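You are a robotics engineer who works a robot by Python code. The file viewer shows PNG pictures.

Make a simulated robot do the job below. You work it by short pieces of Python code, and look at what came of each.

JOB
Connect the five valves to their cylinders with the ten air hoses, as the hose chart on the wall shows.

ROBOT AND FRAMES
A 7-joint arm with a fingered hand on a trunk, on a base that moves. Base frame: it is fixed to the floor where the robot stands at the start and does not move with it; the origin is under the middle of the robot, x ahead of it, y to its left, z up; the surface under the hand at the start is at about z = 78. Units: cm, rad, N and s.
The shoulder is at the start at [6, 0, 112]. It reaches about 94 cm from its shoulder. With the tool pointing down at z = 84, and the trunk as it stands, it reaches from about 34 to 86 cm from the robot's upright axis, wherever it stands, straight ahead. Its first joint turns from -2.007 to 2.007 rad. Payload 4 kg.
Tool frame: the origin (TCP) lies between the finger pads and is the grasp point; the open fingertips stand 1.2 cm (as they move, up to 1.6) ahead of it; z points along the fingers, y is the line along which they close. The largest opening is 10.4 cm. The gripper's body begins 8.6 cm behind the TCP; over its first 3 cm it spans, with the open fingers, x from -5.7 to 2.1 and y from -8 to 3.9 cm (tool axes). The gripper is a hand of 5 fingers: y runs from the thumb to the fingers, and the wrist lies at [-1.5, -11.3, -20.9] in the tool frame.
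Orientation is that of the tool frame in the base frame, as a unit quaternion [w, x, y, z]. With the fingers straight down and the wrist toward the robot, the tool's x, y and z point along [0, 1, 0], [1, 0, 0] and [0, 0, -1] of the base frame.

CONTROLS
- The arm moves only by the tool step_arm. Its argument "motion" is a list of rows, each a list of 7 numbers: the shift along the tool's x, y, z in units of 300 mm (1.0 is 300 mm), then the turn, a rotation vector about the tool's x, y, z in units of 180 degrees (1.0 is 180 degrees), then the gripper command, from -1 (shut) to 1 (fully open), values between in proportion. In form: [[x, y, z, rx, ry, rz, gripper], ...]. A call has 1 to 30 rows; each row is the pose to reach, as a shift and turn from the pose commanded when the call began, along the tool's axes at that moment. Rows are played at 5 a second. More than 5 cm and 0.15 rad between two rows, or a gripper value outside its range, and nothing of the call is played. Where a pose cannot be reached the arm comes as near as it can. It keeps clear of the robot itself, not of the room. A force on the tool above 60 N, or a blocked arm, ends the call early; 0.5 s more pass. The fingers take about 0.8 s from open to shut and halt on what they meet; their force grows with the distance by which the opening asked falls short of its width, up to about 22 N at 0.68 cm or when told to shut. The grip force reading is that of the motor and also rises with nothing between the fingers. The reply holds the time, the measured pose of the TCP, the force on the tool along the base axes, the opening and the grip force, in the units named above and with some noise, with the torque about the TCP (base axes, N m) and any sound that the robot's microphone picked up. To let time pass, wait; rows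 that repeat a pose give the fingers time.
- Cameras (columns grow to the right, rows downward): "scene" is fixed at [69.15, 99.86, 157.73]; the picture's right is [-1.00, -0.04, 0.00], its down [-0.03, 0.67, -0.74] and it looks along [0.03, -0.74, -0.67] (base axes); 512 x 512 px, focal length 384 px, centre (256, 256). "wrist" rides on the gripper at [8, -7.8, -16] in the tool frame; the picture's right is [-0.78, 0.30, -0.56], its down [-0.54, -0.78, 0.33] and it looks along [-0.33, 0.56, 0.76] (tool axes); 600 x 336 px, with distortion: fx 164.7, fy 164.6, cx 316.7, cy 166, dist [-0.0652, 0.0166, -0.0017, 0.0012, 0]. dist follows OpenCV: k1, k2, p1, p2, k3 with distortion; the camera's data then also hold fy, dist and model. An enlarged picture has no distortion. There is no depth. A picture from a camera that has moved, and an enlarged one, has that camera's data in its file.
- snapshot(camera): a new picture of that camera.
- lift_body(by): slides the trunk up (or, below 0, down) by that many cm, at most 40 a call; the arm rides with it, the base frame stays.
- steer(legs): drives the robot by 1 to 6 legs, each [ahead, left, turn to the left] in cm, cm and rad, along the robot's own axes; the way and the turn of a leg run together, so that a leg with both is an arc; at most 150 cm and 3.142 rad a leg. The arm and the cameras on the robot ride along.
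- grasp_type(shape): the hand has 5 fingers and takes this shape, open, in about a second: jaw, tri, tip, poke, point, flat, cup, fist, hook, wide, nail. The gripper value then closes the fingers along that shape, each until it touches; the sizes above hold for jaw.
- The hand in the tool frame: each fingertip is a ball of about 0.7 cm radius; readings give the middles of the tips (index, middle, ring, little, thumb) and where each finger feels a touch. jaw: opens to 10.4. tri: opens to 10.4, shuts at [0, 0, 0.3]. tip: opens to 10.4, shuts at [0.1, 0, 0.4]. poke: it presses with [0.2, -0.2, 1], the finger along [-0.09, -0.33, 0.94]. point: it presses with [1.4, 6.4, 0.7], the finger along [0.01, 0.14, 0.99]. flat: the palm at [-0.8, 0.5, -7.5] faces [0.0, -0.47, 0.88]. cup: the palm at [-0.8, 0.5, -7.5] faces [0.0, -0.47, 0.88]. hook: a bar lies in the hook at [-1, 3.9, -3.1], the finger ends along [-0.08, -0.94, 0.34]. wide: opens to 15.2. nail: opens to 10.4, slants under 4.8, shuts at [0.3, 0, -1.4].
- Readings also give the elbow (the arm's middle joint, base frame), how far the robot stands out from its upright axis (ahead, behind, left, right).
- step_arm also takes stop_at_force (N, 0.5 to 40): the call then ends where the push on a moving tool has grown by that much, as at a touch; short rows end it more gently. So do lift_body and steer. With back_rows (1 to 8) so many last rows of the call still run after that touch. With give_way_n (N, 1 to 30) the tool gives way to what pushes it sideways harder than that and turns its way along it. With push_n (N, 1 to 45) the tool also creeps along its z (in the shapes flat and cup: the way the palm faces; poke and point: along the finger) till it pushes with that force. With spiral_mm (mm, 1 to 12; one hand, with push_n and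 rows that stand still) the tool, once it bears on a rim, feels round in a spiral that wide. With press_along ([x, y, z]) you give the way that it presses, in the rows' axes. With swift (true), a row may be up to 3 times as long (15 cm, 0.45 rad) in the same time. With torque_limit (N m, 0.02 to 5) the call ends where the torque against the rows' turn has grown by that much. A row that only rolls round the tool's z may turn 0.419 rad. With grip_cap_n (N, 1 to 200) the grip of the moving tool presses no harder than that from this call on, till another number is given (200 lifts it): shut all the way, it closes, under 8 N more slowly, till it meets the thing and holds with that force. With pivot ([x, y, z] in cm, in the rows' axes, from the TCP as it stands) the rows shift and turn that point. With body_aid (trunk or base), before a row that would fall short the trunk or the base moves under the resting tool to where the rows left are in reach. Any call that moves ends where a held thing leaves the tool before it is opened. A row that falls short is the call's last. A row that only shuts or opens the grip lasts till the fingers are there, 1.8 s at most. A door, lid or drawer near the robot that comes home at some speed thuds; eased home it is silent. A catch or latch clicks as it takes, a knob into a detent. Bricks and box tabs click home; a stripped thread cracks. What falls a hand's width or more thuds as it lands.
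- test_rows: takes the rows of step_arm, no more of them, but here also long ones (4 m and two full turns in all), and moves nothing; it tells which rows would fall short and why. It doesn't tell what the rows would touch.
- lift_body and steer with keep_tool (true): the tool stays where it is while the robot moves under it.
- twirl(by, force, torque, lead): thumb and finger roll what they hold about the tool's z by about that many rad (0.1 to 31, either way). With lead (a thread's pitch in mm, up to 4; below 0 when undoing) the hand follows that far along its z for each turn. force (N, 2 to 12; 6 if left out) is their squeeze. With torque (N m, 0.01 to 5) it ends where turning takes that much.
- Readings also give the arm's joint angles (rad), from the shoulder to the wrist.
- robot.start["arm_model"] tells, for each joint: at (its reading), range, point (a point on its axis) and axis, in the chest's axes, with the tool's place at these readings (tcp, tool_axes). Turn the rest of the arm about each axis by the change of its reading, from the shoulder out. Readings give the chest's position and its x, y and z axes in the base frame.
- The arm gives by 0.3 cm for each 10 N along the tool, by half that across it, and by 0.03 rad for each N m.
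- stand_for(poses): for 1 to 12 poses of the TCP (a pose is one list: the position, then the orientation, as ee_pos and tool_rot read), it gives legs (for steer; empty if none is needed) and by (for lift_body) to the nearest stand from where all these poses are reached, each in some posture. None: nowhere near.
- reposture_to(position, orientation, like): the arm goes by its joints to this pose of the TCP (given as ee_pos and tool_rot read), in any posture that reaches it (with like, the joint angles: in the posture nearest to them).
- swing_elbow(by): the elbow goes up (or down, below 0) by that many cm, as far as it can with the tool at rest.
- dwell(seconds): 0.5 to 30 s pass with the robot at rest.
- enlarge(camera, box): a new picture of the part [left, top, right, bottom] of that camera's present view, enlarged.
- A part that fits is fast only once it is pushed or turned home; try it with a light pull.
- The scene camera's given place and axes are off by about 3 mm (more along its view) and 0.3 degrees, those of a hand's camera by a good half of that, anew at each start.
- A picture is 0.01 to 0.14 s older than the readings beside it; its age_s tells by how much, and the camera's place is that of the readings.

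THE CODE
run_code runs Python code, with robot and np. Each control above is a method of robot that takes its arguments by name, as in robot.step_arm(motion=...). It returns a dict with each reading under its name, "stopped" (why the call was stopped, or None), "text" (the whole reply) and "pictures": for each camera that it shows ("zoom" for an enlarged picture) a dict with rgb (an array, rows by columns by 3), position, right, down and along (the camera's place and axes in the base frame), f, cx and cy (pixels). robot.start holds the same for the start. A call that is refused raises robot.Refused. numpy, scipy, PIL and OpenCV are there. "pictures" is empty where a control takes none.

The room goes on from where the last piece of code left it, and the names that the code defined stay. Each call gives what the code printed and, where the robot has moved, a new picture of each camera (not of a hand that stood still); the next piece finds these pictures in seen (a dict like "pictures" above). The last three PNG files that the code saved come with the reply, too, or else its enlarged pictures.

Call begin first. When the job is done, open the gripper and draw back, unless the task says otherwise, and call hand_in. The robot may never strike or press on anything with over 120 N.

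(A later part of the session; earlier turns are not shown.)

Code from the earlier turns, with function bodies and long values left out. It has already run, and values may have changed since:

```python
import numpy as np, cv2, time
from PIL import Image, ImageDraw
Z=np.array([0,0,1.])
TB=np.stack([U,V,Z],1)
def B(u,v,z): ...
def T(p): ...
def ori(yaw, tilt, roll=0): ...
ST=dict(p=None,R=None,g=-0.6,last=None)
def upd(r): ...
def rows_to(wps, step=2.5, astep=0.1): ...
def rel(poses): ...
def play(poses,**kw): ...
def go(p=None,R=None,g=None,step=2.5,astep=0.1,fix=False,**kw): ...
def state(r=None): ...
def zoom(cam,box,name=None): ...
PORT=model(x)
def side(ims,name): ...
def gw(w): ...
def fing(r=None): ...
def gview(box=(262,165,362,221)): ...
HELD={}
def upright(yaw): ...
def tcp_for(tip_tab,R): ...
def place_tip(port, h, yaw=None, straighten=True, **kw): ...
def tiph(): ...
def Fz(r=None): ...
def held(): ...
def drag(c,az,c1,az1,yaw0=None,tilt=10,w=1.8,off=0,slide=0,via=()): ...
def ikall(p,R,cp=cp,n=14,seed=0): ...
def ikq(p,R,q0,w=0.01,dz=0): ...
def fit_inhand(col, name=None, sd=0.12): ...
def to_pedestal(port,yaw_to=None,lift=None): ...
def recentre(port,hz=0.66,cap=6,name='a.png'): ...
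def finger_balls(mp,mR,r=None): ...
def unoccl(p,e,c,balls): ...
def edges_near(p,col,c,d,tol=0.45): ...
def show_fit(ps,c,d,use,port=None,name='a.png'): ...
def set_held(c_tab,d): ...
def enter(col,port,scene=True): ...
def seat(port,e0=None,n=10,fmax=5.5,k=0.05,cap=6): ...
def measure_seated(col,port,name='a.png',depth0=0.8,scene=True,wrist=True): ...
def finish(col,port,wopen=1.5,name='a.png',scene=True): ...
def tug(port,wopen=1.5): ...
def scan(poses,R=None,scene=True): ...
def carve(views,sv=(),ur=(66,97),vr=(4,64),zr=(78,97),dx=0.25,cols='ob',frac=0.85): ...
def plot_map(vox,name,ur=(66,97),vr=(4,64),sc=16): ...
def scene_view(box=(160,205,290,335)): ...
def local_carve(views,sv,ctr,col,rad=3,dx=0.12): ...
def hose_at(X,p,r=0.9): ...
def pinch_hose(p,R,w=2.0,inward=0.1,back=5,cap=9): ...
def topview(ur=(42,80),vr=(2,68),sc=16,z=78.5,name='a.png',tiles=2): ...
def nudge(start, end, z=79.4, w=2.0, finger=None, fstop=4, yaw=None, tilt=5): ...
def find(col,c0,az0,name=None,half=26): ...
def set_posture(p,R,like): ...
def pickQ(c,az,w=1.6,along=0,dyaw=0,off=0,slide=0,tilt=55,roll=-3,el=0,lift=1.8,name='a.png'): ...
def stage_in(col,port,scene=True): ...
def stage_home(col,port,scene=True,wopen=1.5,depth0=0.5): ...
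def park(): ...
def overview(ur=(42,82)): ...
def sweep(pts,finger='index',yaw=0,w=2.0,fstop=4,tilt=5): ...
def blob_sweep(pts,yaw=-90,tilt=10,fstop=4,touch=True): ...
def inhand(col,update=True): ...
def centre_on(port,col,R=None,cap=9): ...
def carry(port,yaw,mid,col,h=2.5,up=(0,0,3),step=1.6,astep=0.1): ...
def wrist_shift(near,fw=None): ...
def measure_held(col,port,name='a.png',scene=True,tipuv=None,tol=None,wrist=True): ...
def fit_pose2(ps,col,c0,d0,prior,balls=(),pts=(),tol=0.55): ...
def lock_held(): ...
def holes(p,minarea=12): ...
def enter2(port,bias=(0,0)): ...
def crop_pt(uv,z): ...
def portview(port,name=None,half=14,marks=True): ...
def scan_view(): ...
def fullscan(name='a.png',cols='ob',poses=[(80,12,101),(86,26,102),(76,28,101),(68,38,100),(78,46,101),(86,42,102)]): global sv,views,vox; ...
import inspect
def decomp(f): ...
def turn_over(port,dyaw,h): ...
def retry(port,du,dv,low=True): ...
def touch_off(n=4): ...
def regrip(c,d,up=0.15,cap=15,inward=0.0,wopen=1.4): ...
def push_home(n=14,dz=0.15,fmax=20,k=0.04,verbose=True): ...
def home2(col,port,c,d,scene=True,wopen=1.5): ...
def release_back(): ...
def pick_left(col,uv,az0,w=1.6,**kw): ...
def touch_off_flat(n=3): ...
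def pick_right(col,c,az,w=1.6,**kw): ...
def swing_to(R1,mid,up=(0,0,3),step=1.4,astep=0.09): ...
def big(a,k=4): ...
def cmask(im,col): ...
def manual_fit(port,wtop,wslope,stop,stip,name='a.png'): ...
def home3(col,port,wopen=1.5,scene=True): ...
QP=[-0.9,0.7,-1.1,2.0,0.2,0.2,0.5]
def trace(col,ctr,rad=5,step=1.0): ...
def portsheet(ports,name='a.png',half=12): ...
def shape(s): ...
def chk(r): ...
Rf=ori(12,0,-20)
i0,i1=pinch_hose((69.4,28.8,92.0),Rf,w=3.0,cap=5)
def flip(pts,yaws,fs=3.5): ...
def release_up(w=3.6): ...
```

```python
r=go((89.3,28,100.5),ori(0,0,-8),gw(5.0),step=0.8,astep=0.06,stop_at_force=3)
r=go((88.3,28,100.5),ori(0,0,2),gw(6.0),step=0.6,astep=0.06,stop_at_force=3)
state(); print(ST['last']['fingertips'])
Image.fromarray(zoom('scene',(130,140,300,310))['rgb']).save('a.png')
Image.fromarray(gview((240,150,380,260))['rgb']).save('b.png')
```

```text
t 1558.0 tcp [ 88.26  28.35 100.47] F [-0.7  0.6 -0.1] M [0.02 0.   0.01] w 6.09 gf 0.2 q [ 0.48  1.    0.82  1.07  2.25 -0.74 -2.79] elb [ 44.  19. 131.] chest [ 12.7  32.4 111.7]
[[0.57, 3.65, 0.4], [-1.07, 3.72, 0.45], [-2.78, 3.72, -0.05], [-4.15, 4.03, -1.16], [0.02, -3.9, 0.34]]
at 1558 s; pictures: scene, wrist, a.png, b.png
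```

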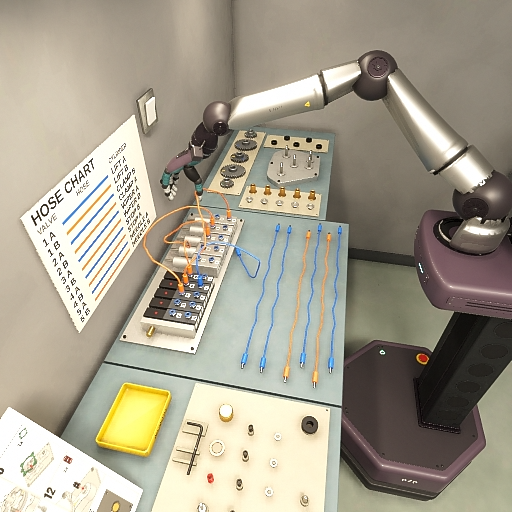

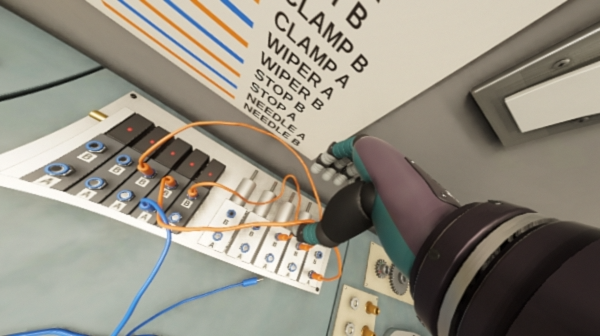

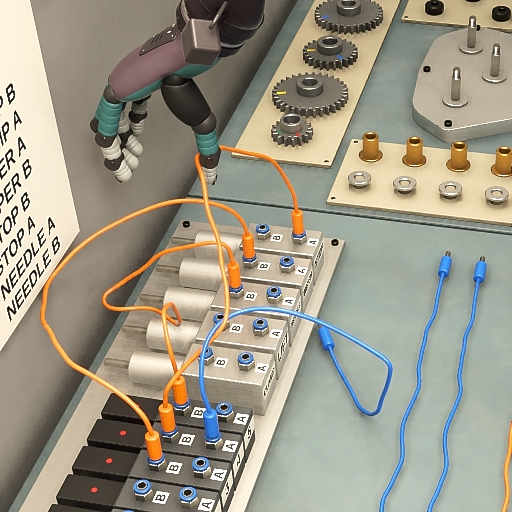

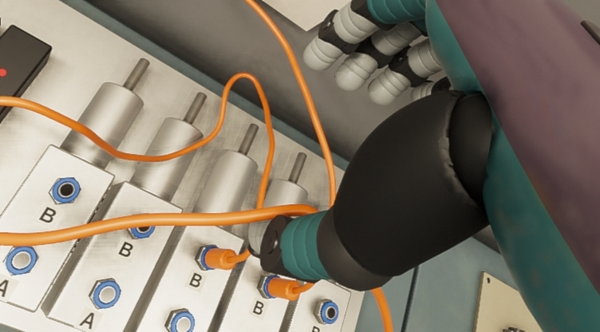

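```python
r=play(rows_to([(B(82,28,100),ori(0,0,-5),gw(6)),(B(75.5,28,97),ori(0,0,-5),gw(6)),(B(70.5,28,93),ori(0,0,-5),gw(6))],1.2,0.08),stop_at_force=3)
if not r['stopped']: r=go((70,28,104),step=1.2,stop_at_force=2.5)
state()
Image.fromarray(zoom('scene',(140,140,310,310))['rgb']).save('a.png')
```

```text
STOPPED: stopped in row 8: the force on the tool changed by as much as was asked; the commanded pose now lies on the row's line, as far along as the tool got
t 1570.6 tcp [ 70.17  28.34 100.51] F [ 0.3  0.6 -0.7] M [-0.    0.03 -0.04] w 6.16 gf 0.0 q [ 0.79  0.5   0.79  1.92  2.   -0.24 -2.3 ] elb [ 30.  20. 142.] chest [ 12.7  32.4 111.8]
at 1571 s; pictures: scene, wrist, a.png
```

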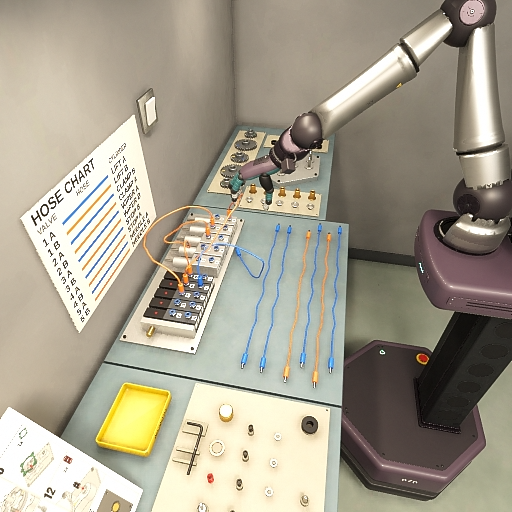

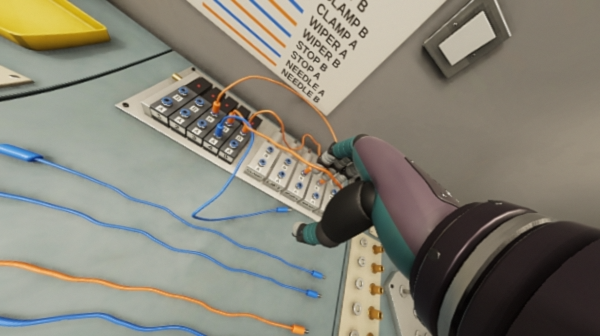

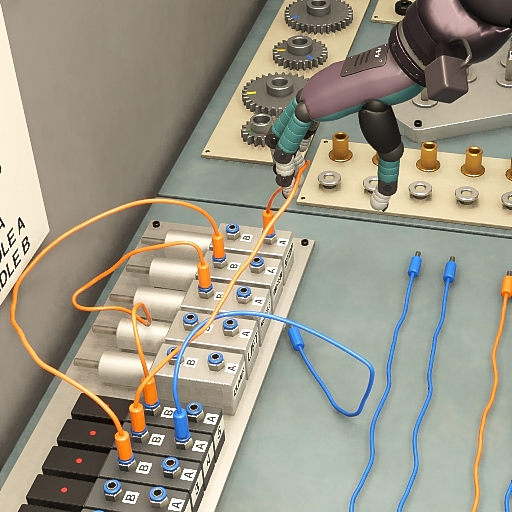

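```python
r=go((74.5,28,97),None,gw(9.5),step=1.0,stop_at_force=3)
state()
Image.fromarray(zoom('scene',(140,140,310,310))['rgb']).save('a.png')
Image.fromarray(gview((220,110,400,270))['rgb']).save('b.png')
```

```text
t 1573.5 tcp [74.39 28.07 96.96] F [-0.1 -0.  -0.9] M [ 0.02  0.   -0.02] w 9.52 gf 0.1 q [ 0.63  0.64  0.63  1.8   1.85 -0.21 -2.17] elb [ 36.  20. 140.] chest [ 12.7  32.4 111.8]
at 1573 s; pictures: scene, wrist, a.png, b.png
```

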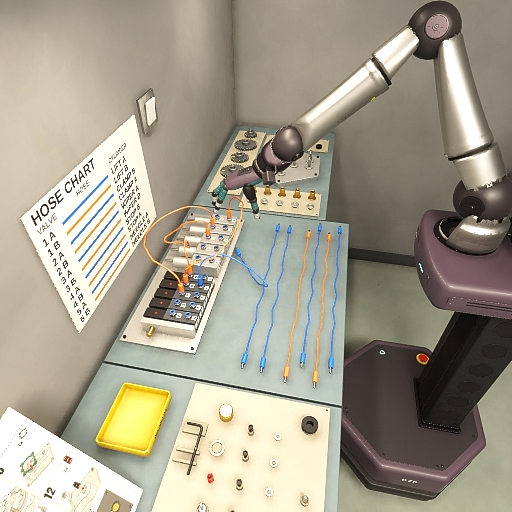

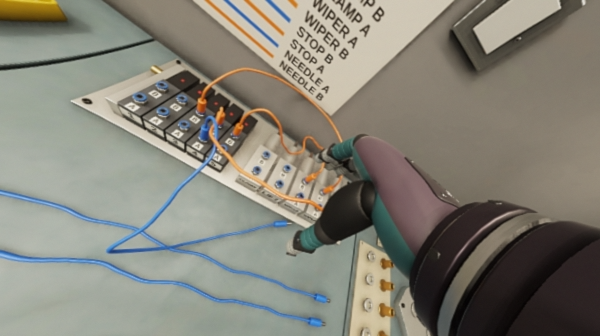

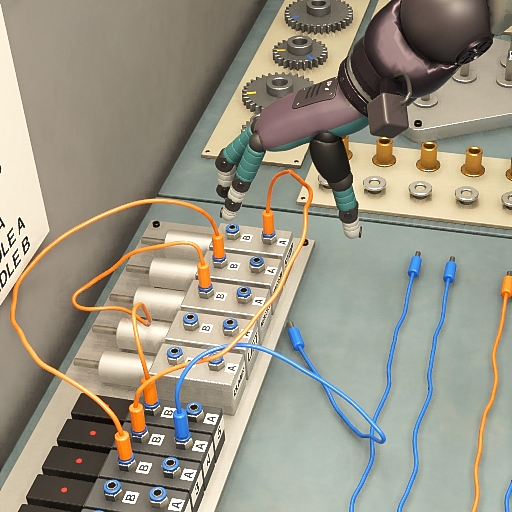

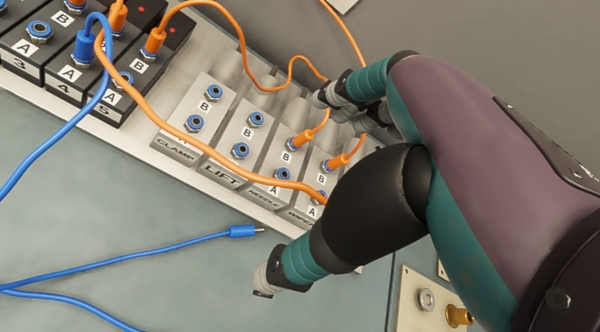

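```python
r=go((74.4,28,108),step=1.2,stop_at_force=2.5); state()
if not r['stopped']:
    chk(go((64,15,110),ori(-25,15),step=3.0,stop_at_force=5))
    shape('tip'); go(g=gw(2.0)); 
    set_posture((62,10,112),ori(-40,20),QP); state()
    fullscan(cols='ob',poses=[(80,12,107),(76,28,107),(62,24,105),(60,42,104),(78,48,106),(86,42,107)])
    topview(name='c.png') if 'name' in inspect.signature(topview).parameters else None
```

```text
t 1578.4 tcp [ 74.35  27.98 108.05] F [0.  0.6 0.6] M [ 0.02  0.01 -0.03] w 9.52 gf 0.1 q [ 0.92  0.57  1.06  1.7   2.22 -0.51 -2.59] elb [ 30.  17. 141.] chest [ 12.7  32.3 111.8]
t 1593.4 tcp [ 61.98  10.06 112.02] F [-0.4  0.6 -0.8] M [ 0.    0.   -0.02] w 2.11 gf 0.1 q [ 0.11  0.17 -0.58  1.88  0.71  0.55 -0.35] elb [ 24.  32. 146.] chest [ 12.6  32.4 111.7]
at 1612 s; pictures: scene, wrist, a.png, b.png, c.png
```

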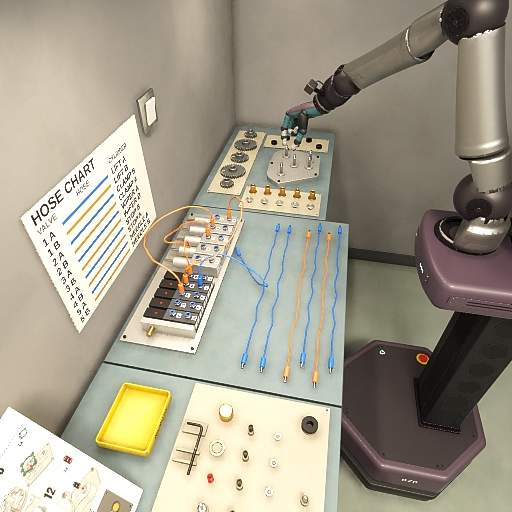

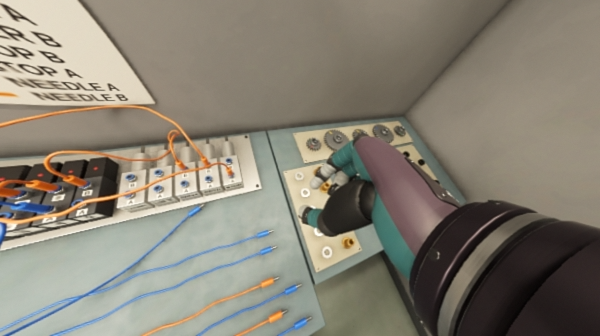

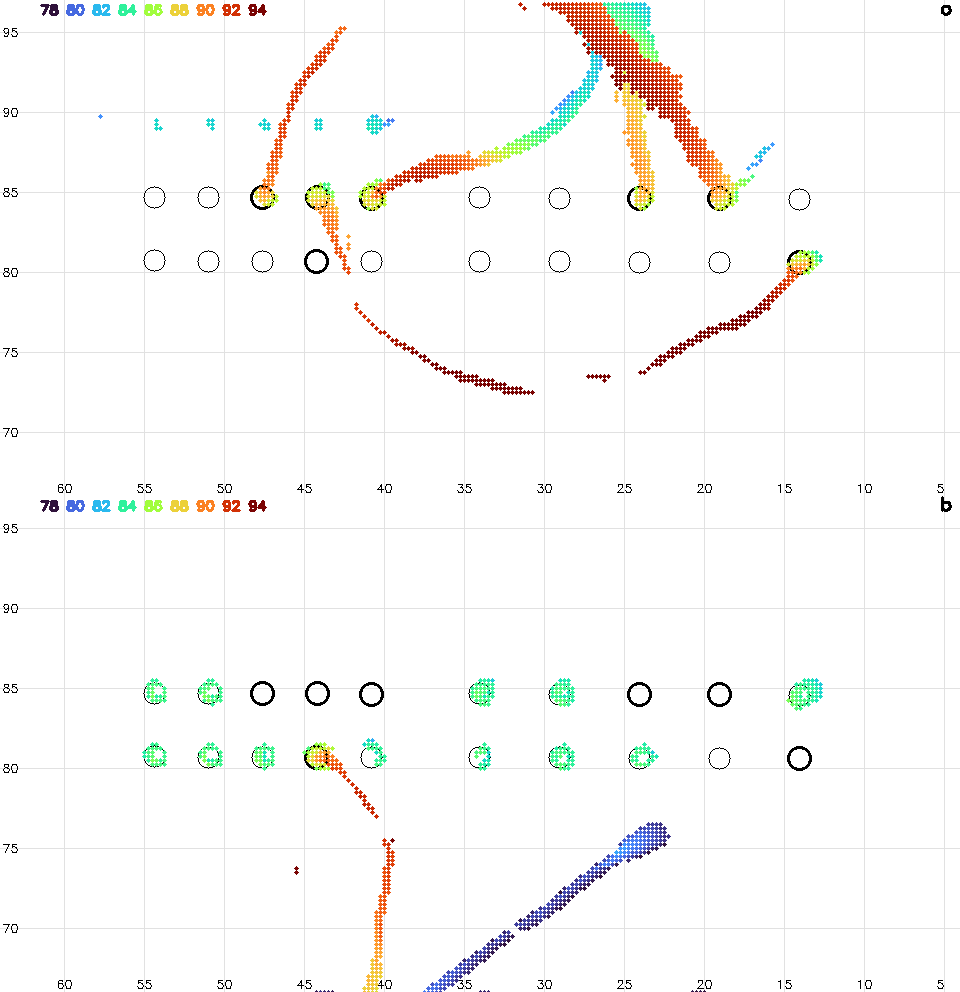

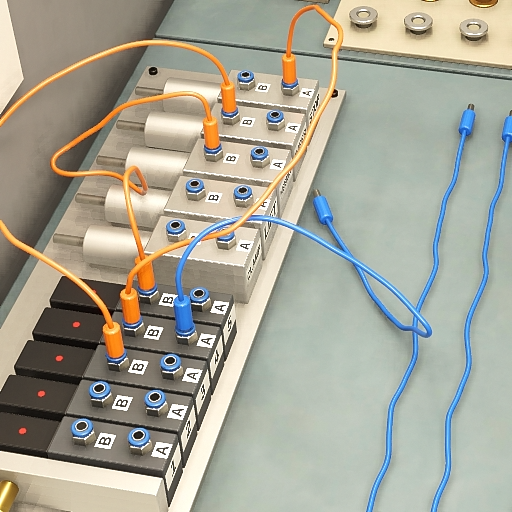

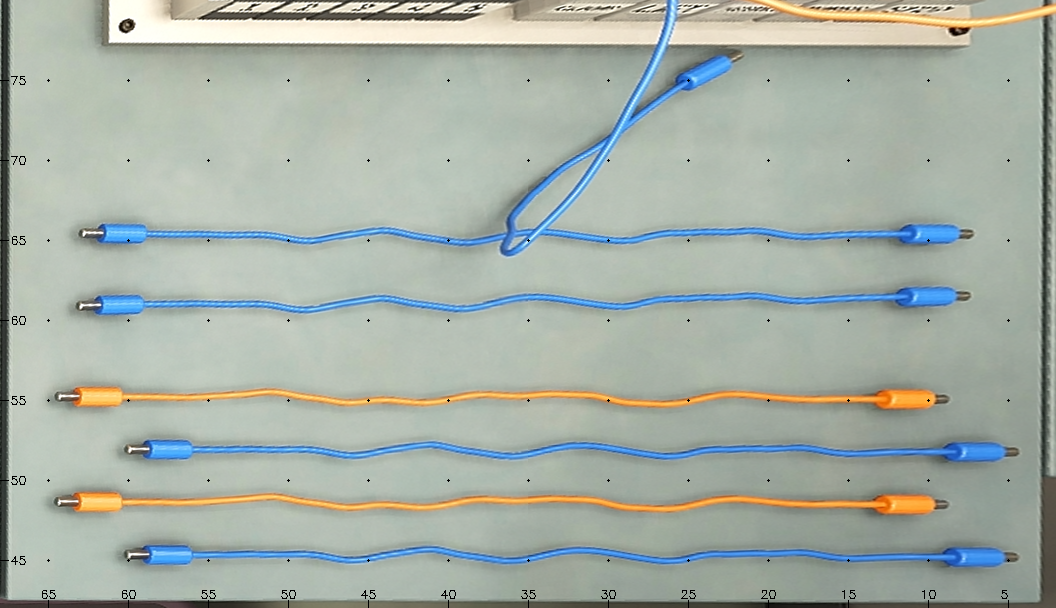

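```python
c,az=find('b',(75.6,24.3),-58,name='c.png')
dd=np.array([np.cos(np.radians(az)),np.sin(np.radians(az)),0]); cg=np.array(c)-0.4*dd
yaw0=az+90+22
chk(go((62,22,100),ori(20,-30),step=3))
chk(go((66,24,88),ori(yaw0,-48,2),gw(1.8),step=2,stop_at_force=5)); state()
drag(cg,az,(70.3,14),az+(25-yaw0),yaw0=yaw0,tilt=-48,w=1.8,via=[((72.5,24),az)])
chk(go(T(ST['p'])+(-6,0,3),step=1.5,stop_at_force=4))
go((60,10,100),ori(0,-20),step=3); go((64,4,106),ori(-40,20),step=3.5)
overview()
```

```text
plug [75.41 24.1  78.6 ] az -62.5 el 0 res 0.78
t 1620.9 tcp [65.81 23.93 87.96] F [-0.8  1.   0.2] M [0.01 0.04 0.01] w 1.84 gf 0.1 q [-0.77  1.37 -1.17  2.22  2.7   1.27 -3.01] elb [ 43.  56. 118.] chest [ 12.7  32.5 111.6]
STOPPED: stopped in row 12: the force on the tool changed by as much as was asked; the commanded pose now lies on the row's line, as far along as the tool got
[78.85, 79.11] [-0.4  0.2  0.9]
  w 0.82 gf 2.8 idx [0.14, 1.06, 0.37] thb [-0.01, -1.23, 0.27] touch [[0.17, 0.47, 0.32], None, None, None, [0.14, -0.71, 0.56]]
OFF by 7.3 0.32
t: 1632.2
ee_pos: [74.26, 9.85, 79.32]
tool_rot: [0.343, 0.421, 0.814, -0.206]
wrist_force: [0.1, -0.3, 0.3]
moment: [-0.05, -0.01, 0.0]
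width: 0.65
gripper_force: 3.1
shape: tip
fingertips: [[0.14, 1.06, 0.37], [-0.98, -0.32, -5.38], [-2.56, -0.57, -6.0], [-3.71, -0.69, -6.59], [0.0, -1.14, 0.29]]

[78.92, 79.18] [ 0.1 -0.3  0.3]
  w 0.65 gf 3.1 idx [0.14, 1.06, 0.37] thb [0.0, -1.14, 0.29] touch [[0.24, 0.5, 0.42], None, None, None, [0.07, -0.6, 0.55]]
at 1643 s; pictures: scene, wrist, c.png, a.png, b.png
```

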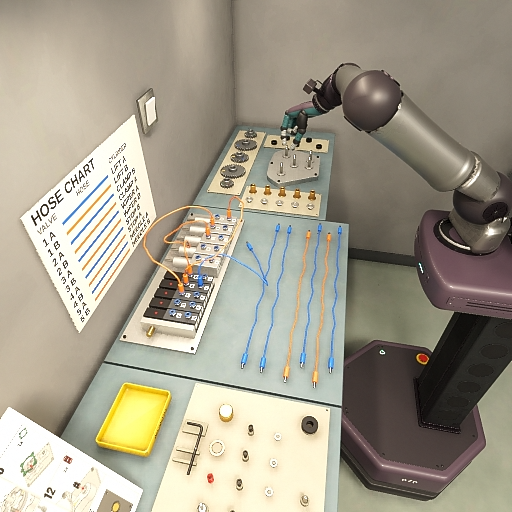

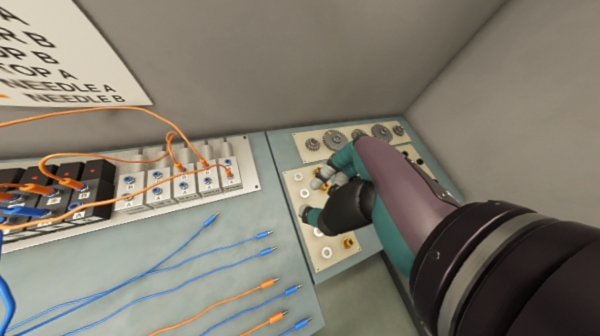

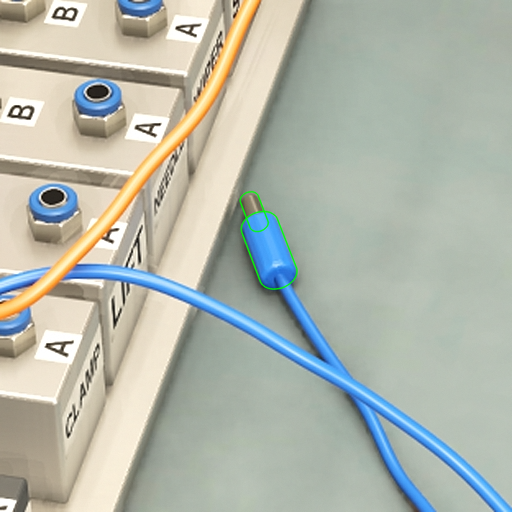

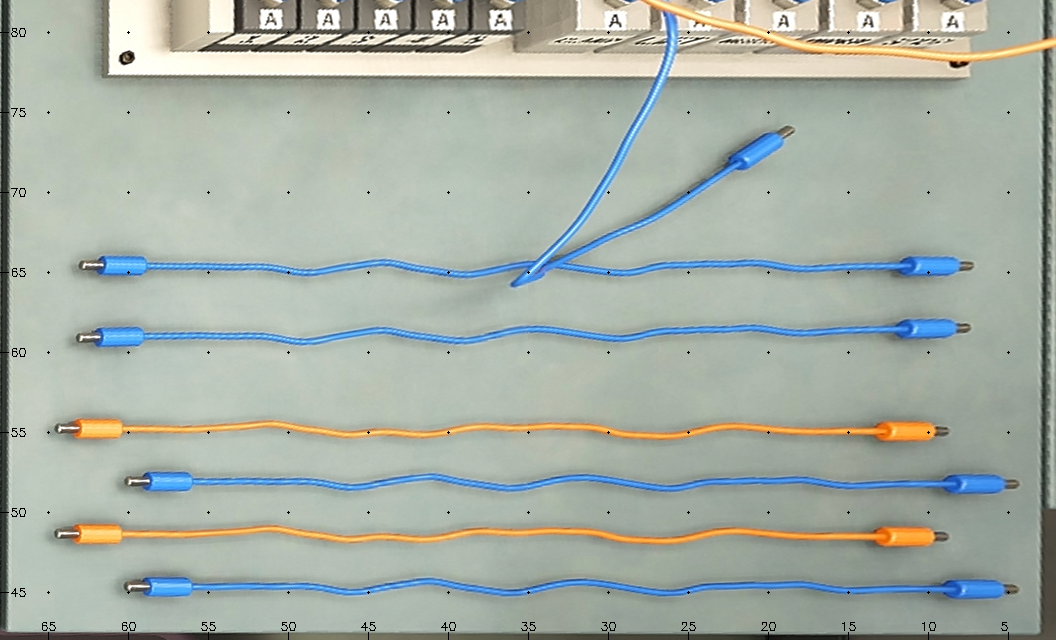

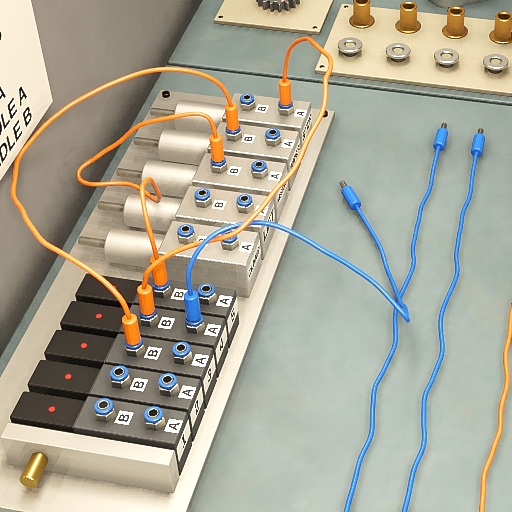

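```python
decomp(ikall); decomp(ikq)
c,az=find('b',(72.7,21),-60,name='c.png')
```

```text
def ikall (p, R, cp=array([ 11.45,  26.17, 112.15]), n=14, seed=0) : rng=np.random.default_rng(seed); out=[]; i=next(range(n)); q0=np.array([rng.uniform(-0.8,0.8),1.3,rng.uniform(-1.3,1.3),1.3,rng.uniform(-2.8,2.8),rng.uniform(-1.5,1.5),rng.uniform(-2.8,2.8)]); <CALL_FUNCTION_EX 0>; _=B(p,R,cp,cR,q0,w=0.01); q=_[0]; e=_[1]; if_true (e<0.01) ->L378; ->L90; out.append((min((q-LO).min(),(HI-q).min()),q,T((cp+(cR@fk(q)[2][3]))))); ->L90; ik; <MAKE_FUNCTION None>; return sorted(out,key=<code>)

def ikq (p, R, q0, w=0.01, dz=0) : l=ST['last']; cp=(np.array(l['chest position'])+(dz*Z)); cR=np.array(l['chest axes']).T; <CALL_FUNCTION_EX 0>; _=B(p,R,cp,cR,np.array(q0),w=w); q=_[0]; e=_[1]; pts=T((cp+(fk(q)[2]@cR.T))); return (q,e,pts)

plug [72.52 20.84 78.6 ] az -56.6 el 0 res 0.79
at 1643 s; pictures: c.png
```

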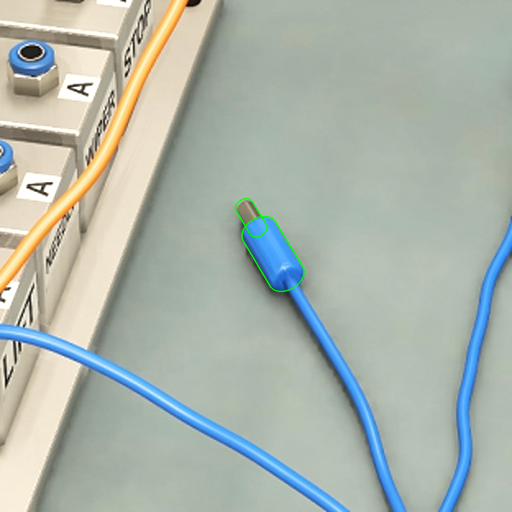

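```python
cp=np.array(ST['last']['chest position'])
for nm,p,R in [('pick',(72.5,20.8,79),ori(33,-55,-3)),('start',(64,16,92),ori(33,-55,-3)),('stopb',(84.6,14,88),upright(0))]:
    print(nm)
    for m,q,e in ikall(p,R,cp,n=10)[:7]: print('  ',round(m,2),q.round(2),e.round(0))
```

```text
pick
   0.75 [-0.84  1.77 -1.07  1.91  0.12 -0.87  0.29] [ 42.  58. 105.]
   0.75 [-0.85  1.79 -1.09  1.91  0.11 -0.87  0.32] [ 41.  58. 104.]
   0.75 [-0.26  1.21 -0.42  1.91  0.14 -0.99 -0.71] [ 50.  41. 124.]
   0.75 [-0.24  1.2  -0.4   1.91  0.14 -0.99 -0.73] [ 50.  40. 124.]
   0.75 [-0.02  1.15 -0.16  1.91  0.12 -1.02 -0.98] [ 51.  33. 126.]
   0.72 [-0.95  1.99 -1.21  1.91  0.08 -0.85  0.61] [37. 58. 97.]
start
   0.36 [-0.83  1.73 -1.37  2.29 -0.2  -1.26  0.54] [ 42.  58. 106.]
   0.36 [-0.73  1.39 -1.21  2.29 -0.23 -1.19  0.17] [ 44.  55. 118.]
   0.36 [-0.88  2.03 -1.49  2.29 -0.14 -1.31  0.85] [39. 56. 96.]
   0.36 [-0.87  1.99 -1.48  2.29 -0.15 -1.31  0.81] [39. 57. 97.]
   0.36 [-0.07  0.73 -0.44  2.29 -0.18 -1.   -0.78] [ 42.  34. 138.]
   0.36 [ 0.18  0.68 -0.17  2.29 -0.14 -0.97 -0.98] [ 40.  29. 139.]
   0.36 [ 0.22  0.68 -0.13  2.29 -0.14 -0.97 -1.01] [ 40.  28. 139.]
stopb
   0.75 [ 0.35  1.36 -0.52  0.78 -1.6  -1.21  2.23] [ 51.  21. 119.]
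   0.75 [ 0.46  1.32 -0.22  0.78 -1.89 -1.1   2.25] [ 49.  17. 120.]
   0.74 [ 0.61  1.31  0.17  0.78  0.86  0.97 -0.81] [ 47.  13. 121.]
   0.74 [ 0.36  1.35 -0.5   0.78  1.52  1.2  -0.91] [ 51.  21. 119.]
   0.73 [ 0.3   1.39 -0.68  0.78  1.69  1.27 -0.91] [ 52.  22. 118.]
   0.73 [ 0.5   1.31 -0.11  0.78 -2.   -1.06  2.27] [ 48.  16. 121.]
   0.44 [ 0.15  1.71 -1.57  0.78 -0.6  -1.57  2.42] [ 53.  27. 107.]
at 1643 s; pictures: none, as the robot has not moved
```

```python
QR=[-0.07,0.73,-0.44,2.29,-0.18,-1.0,-0.78]
HELD['tight']=False
go((62,10,108),ori(-10,0),step=3)
set_posture((62,12,102),ori(az+90,-55,-3),QR); state()
chk(go((66,19,86),step=2,stop_at_force=5))
ok=pickQ(c,az); print(ok)
if ok:
    go(T(ST['p'])+(-1,-1.5,2.0),step=0.6); fing()
    off,im=inhand('b'); side([im],'c.png'); touch_off_flat(); state()
    HELD['c']=HELD['c0'].copy(); HELD['d']=HELD['d0'].copy()
```

```text
t 1648.5 tcp [ 61.99  11.98 102.24] F [0.1 0.1 0.1] M [ 0.03  0.01 -0.01] w 1.83 gf 0.1 q [-0.03  0.36 -0.59  2.32 -0.56 -0.73 -0.64] elb [ 31.  33. 145.] chest [ 12.6  32.4 111.7]
STOPPED: stopped in row 14: the force on the tool changed by as much as was asked; the commanded pose now lies on the row's line, as far along as the tool got
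 down [-0.01 -0.09  0.16] [78.9, 78.83] [ 1.2 -0.4  1.5] [None, None, None, None, [0.28, -2.1, 1.22]]
 shut [78.63, 78.79] [ 0.  -0.2  0.8] 0.64
 pressed 3 [78.58, 78.7] [-0.7 -0.9  7.4]
  w 0.64 gf 2.4 idx [0.14, 1.05, 0.4] thb [-0.09, -1.43, 0.29] touch [[0.36, 0.93, 1.02], None, None, None, [0.0, -1.05, 0.78]]
  w 0.75 gf 2.9 idx [0.14, 1.05, 0.4] thb [0.05, -1.29, 0.31] touch [[0.1, 0.46, 0.44], None, None, None, [0.13, -0.69, 0.42]]
 spread 2.34
True
  w 0.76 gf 3.4 idx [0.14, 1.05, 0.4] thb [0.04, -1.31, 0.31] touch [[0.12, 0.56, 0.33], None, None, None, [0.16, -0.66, 0.43]]
  inhand off 0.12 angle 34.2 c [ 0.11 -0.11  0.53] gf 3.4 w 0.76 n [90]
  touch normals [-0.08  0.21] gf 3.2 w 0.66
t 1673.3 tcp [71.16 19.73 82.54] F [ 0.4  0.2 -0.4] M [ 0.03  0.02 -0.05] w 0.66 gf 3.2 q [-0.17  1.08 -0.37  2.    0.06 -1.   -0.77] elb [ 49.  38. 128.] chest [ 12.8  32.6 111.8]
at 1673 s; pictures: scene, wrist, a.png, c.png
```

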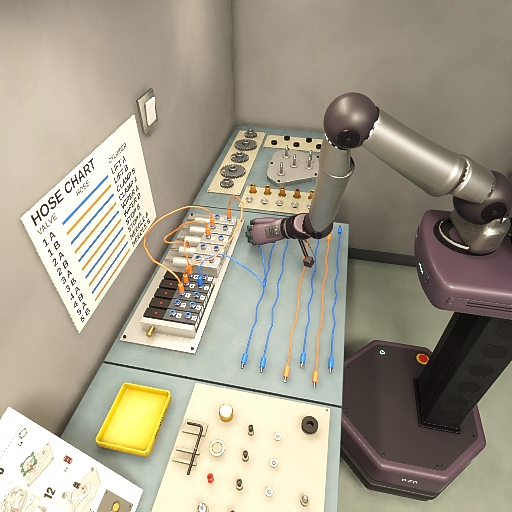

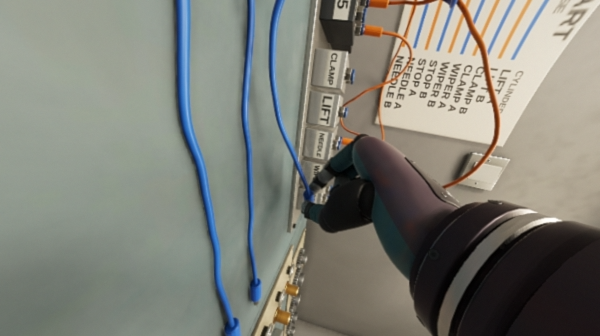

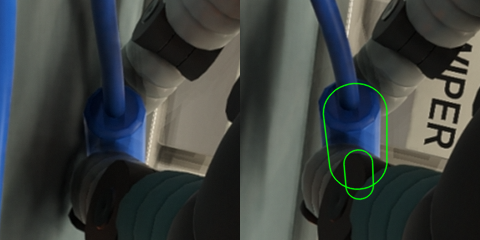

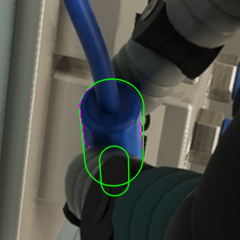

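```python
play([(ST['p'],ST['R'],-1)]*3,grip_cap_n=6); touch_off_flat()
chk(go((70,11,84.5),step=1.0,stop_at_force=4)); fing()
R1=upright(0)
ok=held() and swing_to(R1,(74,9.5,88),up=(0,0,0.5))
if ok:
    off,im=inhand('b'); side([im],'a.png'); touch_off_flat()
    Image.fromarray(zoom('scene',(150,160,310,320))['rgb']).save('b.png')
```

```text
touch normals [-0.07  0.19] gf 3.2 w 0.66
  w 0.54 gf 2.7 idx [0.14, 1.05, 0.4] thb [0.0, -1.3, 0.34] touch [[0.12, 0.52, 0.42], None, None, None, [0.1, -0.7, 0.46]]
t 1684.9 tcp [73.85  9.66 88.11] F [ 0.5 -0.4 -0.6] M [0.01 0.   0.01] w 0.54 gf 2.9 q [ 0.52  1.11 -0.3   1.23 -1.78 -1.11  1.86] elb [ 46.  17. 127.] chest [ 12.7  32.3 111.8]
  w 0.54 gf 2.9 idx [0.14, 1.05, 0.4] thb [0.0, -1.3, 0.34] touch [[0.11, 0.49, 0.45], None, None, None, [0.15, -0.69, 0.43]]
  inhand off 0.22 angle 37.3 c [ 0.2  -0.11  0.55] gf 2.9 w 0.54 n [93]
  touch normals [-0.02  0.18] gf 2.6 w 0.54
at 1686 s; pictures: scene, wrist, a.png, b.png
```

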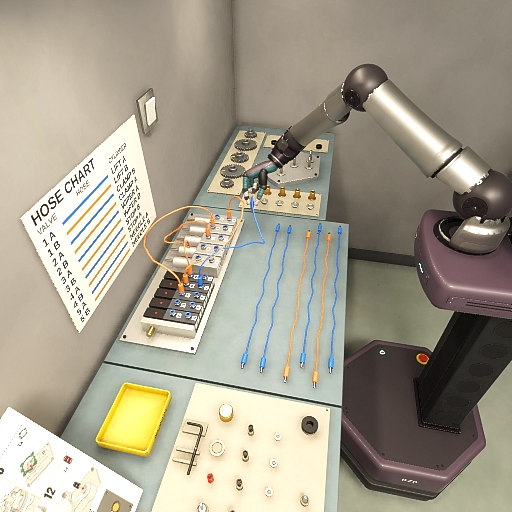

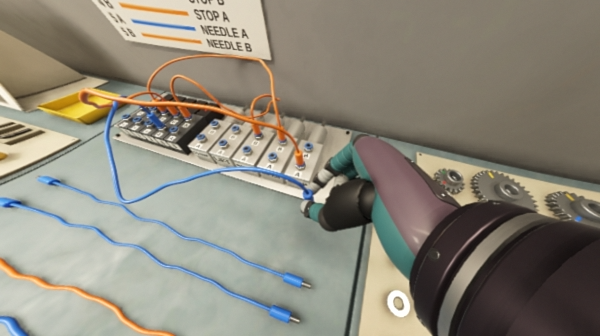

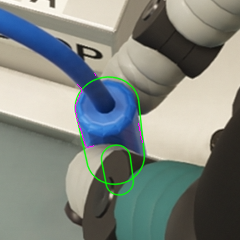

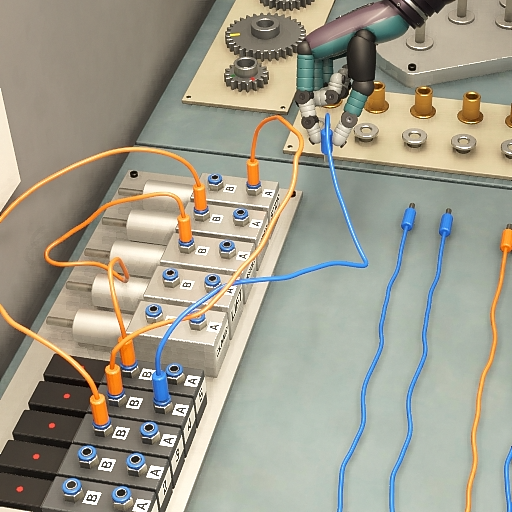

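```python
HELD['s']=np.array([-0.05,0.12,-0.04])
p1=np.array(tcp_for(PORT['STOPB']+[0,0,1.6],R1)); print(p1)
assert abs(p1[0]-84.6)<1 and abs(p1[1]-14)<1
r=play(rows_to([(B(77,9.5,92),R1,-1),(B(82,10,93),R1,-1),(B(84.8,12,92),R1,-1),(B(*p1),R1,-1)],0.8),stop_at_force=4); state(); fing()
if held(): measure_held('b','STOPB')
Image.fromarray(zoom('scene',(150,160,310,320))['rgb']).save('b.png')
```

```text
[84.657 13.64  88.578]
t 1694.0 tcp [84.51 13.93 88.79] F [ 0.1 -0.2 -1.2] M [ 0.   -0.01  0.02] w 0.54 gf 3.1 q [ 0.4   1.25 -0.3   0.88 -1.82 -1.05  2.16] elb [ 49.  19. 122.] chest [ 12.7  32.3 111.6]
  w 0.54 gf 3.1 idx [0.14, 1.05, 0.4] thb [0.0, -1.3, 0.34] touch [[0.08, 0.49, 0.39], None, None, None, [0.11, -0.69, 0.41]]
  align 7 [ 0.01  0.15 -0.09] res 0.016
  align 2 [-0.01  0.05  0.08] res 0.026
  tip-port [-0.11  0.53  1.45] lean [ 0.4 -0.8] c [ 0.06 -0.1   0.78] d [-0.585  0.007  0.811] off 0.23 n [89, 91]
at 1694 s; pictures: scene, wrist, a.png, b.png
```

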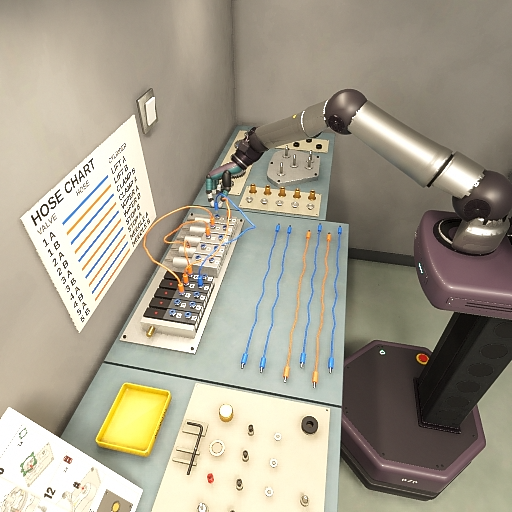

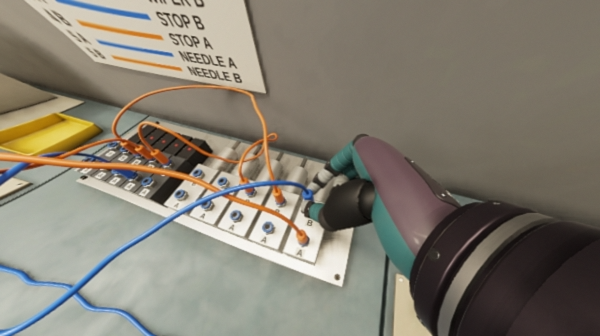

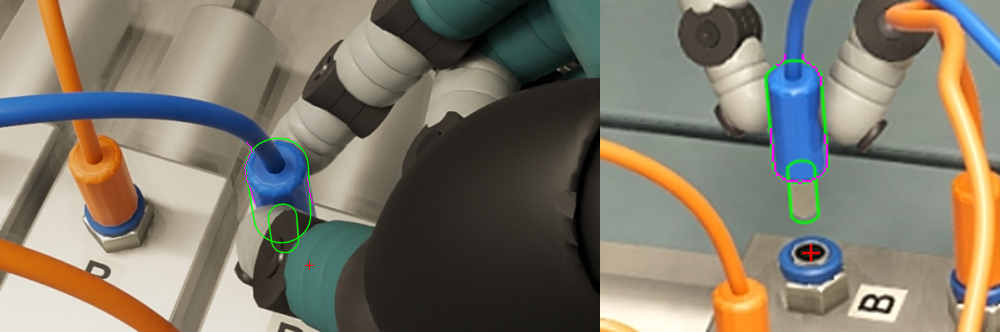

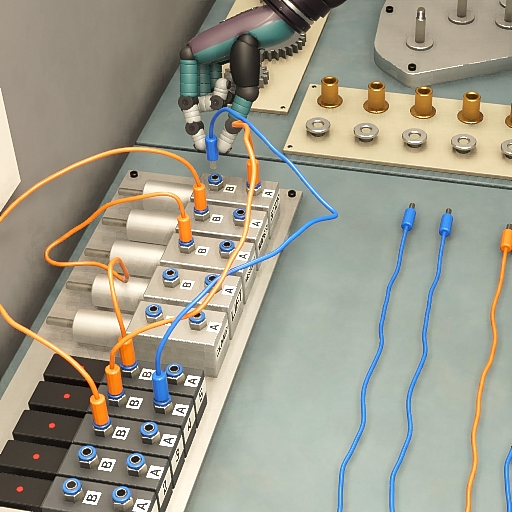

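```python
def wcrop(name='a.png'):
    im=gview()['rgb']; cr=big(im[110:260,220:370]).copy()
    for x in range(230,370,20): cv2.putText(cr,str(x),((x-220)*4-12,12),0,0.4,(255,255,0),1); cv2.line(cr,((x-220)*4,14),((x-220)*4,22),(255,255,0),1)
    for y in range(120,260,20): cv2.putText(cr,str(y),(0,(y-110)*4+4),0,0.4,(255,255,0),1); cv2.line(cr,(26,(y-110)*4),(34,(y-110)*4),(255,255,0),1)
    Image.fromarray(cr).save(name)
wcrop()
```

```text
at 1694 s; pictures: a.png
```

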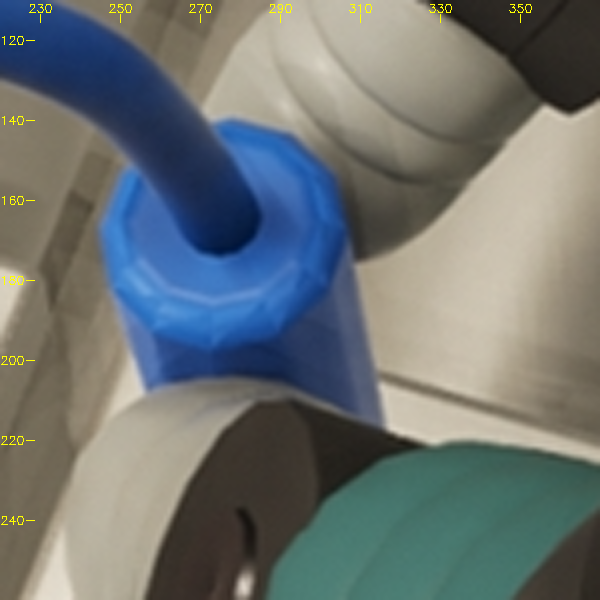

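```python
manual_fit('STOPB',(275.5,165.5),0.25,(795,77),(805,214))
lock_held()
place_tip('STOPB',0.5)
e=tiph()-PORT['STOPB']; print(e.round(2))
portview('STOPB','b.png')
```

```text
res [-0.1  0.5 -0.6 -0.6  0.3 -0.  -0.7  0.2  0.4  0.9] tip-port [-0.07  0.38  1.39] lean [ 1.4 -3.4] c [-0.01 -0.09  0.82] ang 38.4
[-0.02 -0.06  0.3 ]
at 1695 s; pictures: scene, wrist, a.png, b.png
```

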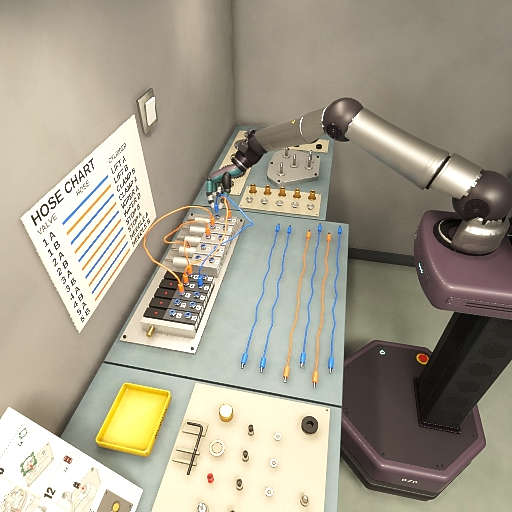

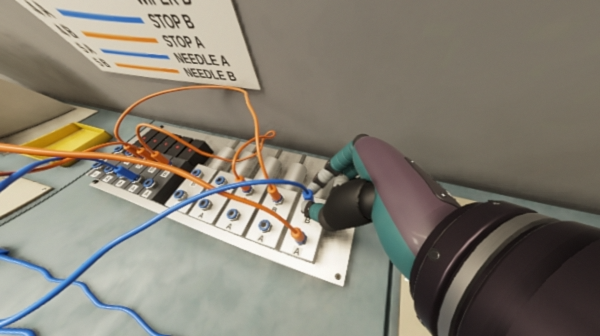

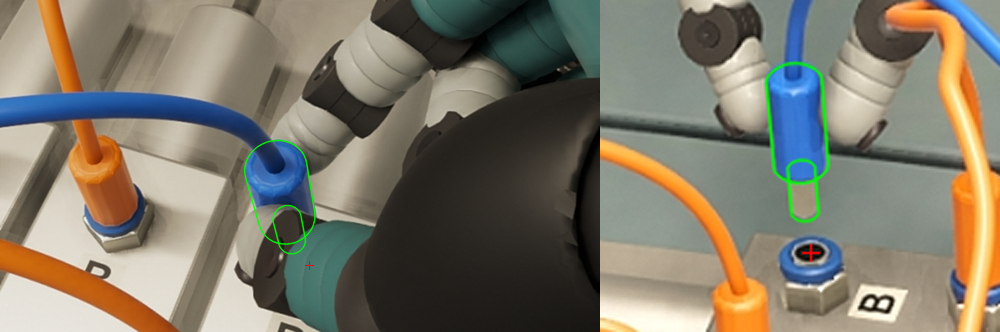

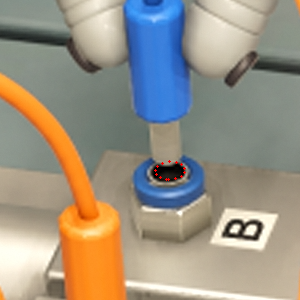

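```python
play([(ST['p']+TB@np.array([-0.04,0.08,0]),ST['R'],-1)]*2)
play(rows_to([(ST['p']-1.4*Z,ST['R'],-1)],0.1),stop_at_force=2.5)
print(' lowered',(tiph()-PORT['STOPB']).round(2),Fz().round(1)); fing()
portview('STOPB','b.png')
```

```text
STOPPED: stopped in row 11: the force on the tool changed by as much as was asked; the commanded pose now lies on the row's line, as far along as the tool got
 lowered [ 0.21 -0.28 -0.46] [ 0.3 -0.2  0.6]
  w 0.6 gf 4.7 idx [0.14, 1.05, 0.4] thb [-0.01, -1.23, 0.34] touch [[0.06, 0.44, 0.35], None, None, None, [0.1, -0.54, 0.35]]
at 1698 s; pictures: scene, wrist, b.png
```

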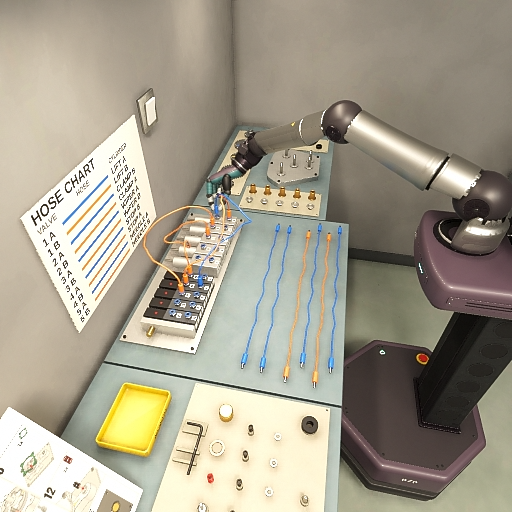

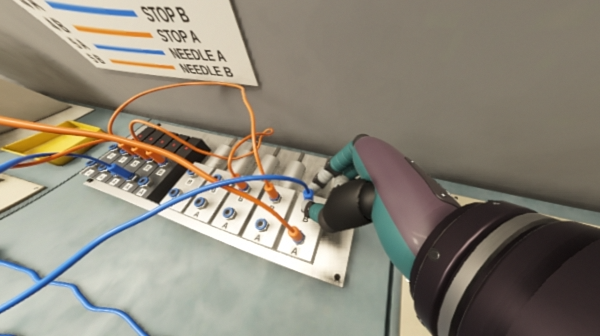

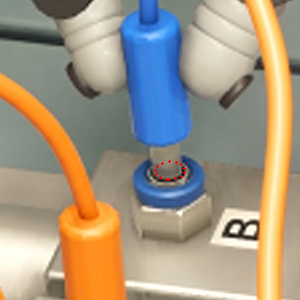

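```python
dep=seat('STOPB',(0.12,-0.15),cap=6); print(dep)
portview('STOPB','b.png'); touch_off(2)
```

```text
seat [ 0.1  -0.09 -0.49] [0.3 0.1 3. ] 0.58 5.8 []
   seat [ 0.11 -0.08 -0.52] [ 0.5 -0.4  3.7] 0.58 6.1 []
   seat [ 0.08  0.09 -0.74] [-0.2 -0.1  3.4] 0.57 5.9 []
   seat [ 0.12 -0.02 -0.84] [-0.2  0.2  3.7] 0.54 6.3 []
0.8379025753258134
  touch normals [-0.19  0.28] gf 5.5 w 0.42
at 1703 s; pictures: scene, wrist, b.png
```

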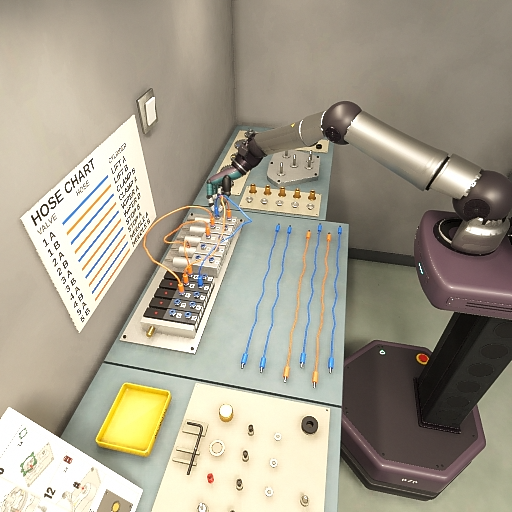

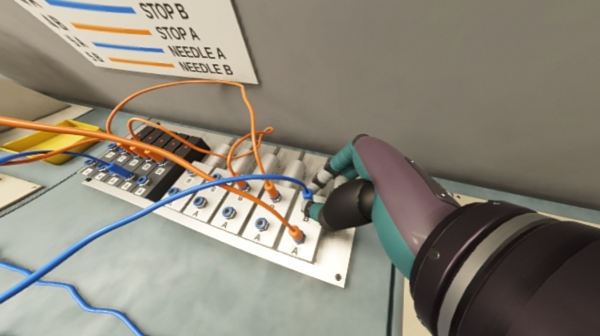

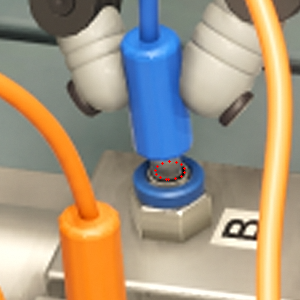

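```python
play([(ST['p']+TB@np.array([-0.16,0,0]),ST['R'],-1)]*3)
n,o=touch_off(3); print(Fz().round(1)); portview('STOPB','b.png')
if abs(n)<0.16: home3('b','STOPB',1.4)
```

```text
touch normals [-0.07  0.2 ] gf 5.8 w 0.45
[ 0.8 -0.4  2.6]
  w 0.36 gf 5.4 idx [0.38, 0.57, 0.31] thb [-0.14, -0.28, -0.05] touch [[0.55, 0.27, 0.45], None, None, None, None]
at 1706 s; pictures: scene, wrist, b.png
```

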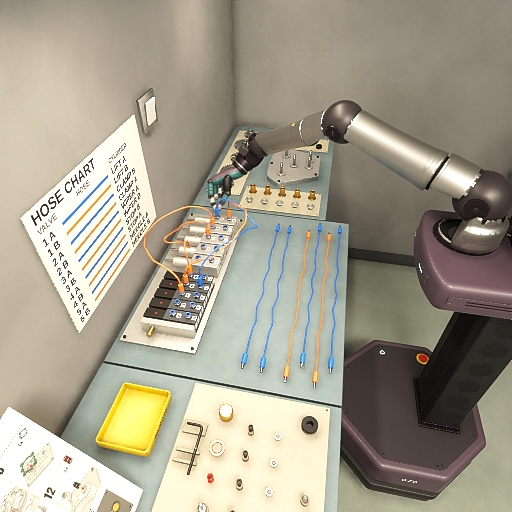

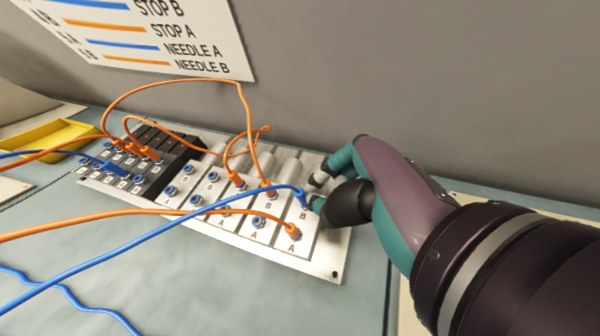

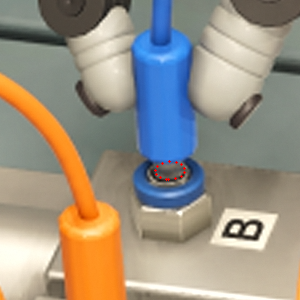

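```python
play([(ST['p'],ST['R'],gw(1.5))]*3)
c,d=measure_seated('b','STOPB','a.png',depth0=0.5)
portview('STOPB','b.png')
```

```text
align 0 [0. 0. 0.] res None
  align 4 [0.   0.06 0.05] res 0.008
   STOPB tip-port [ 0.03 -0.04 -0.66] lean [ 1.2 -2.5] n [215, 128]
at 1710 s; pictures: scene, wrist, a.png, b.png
```

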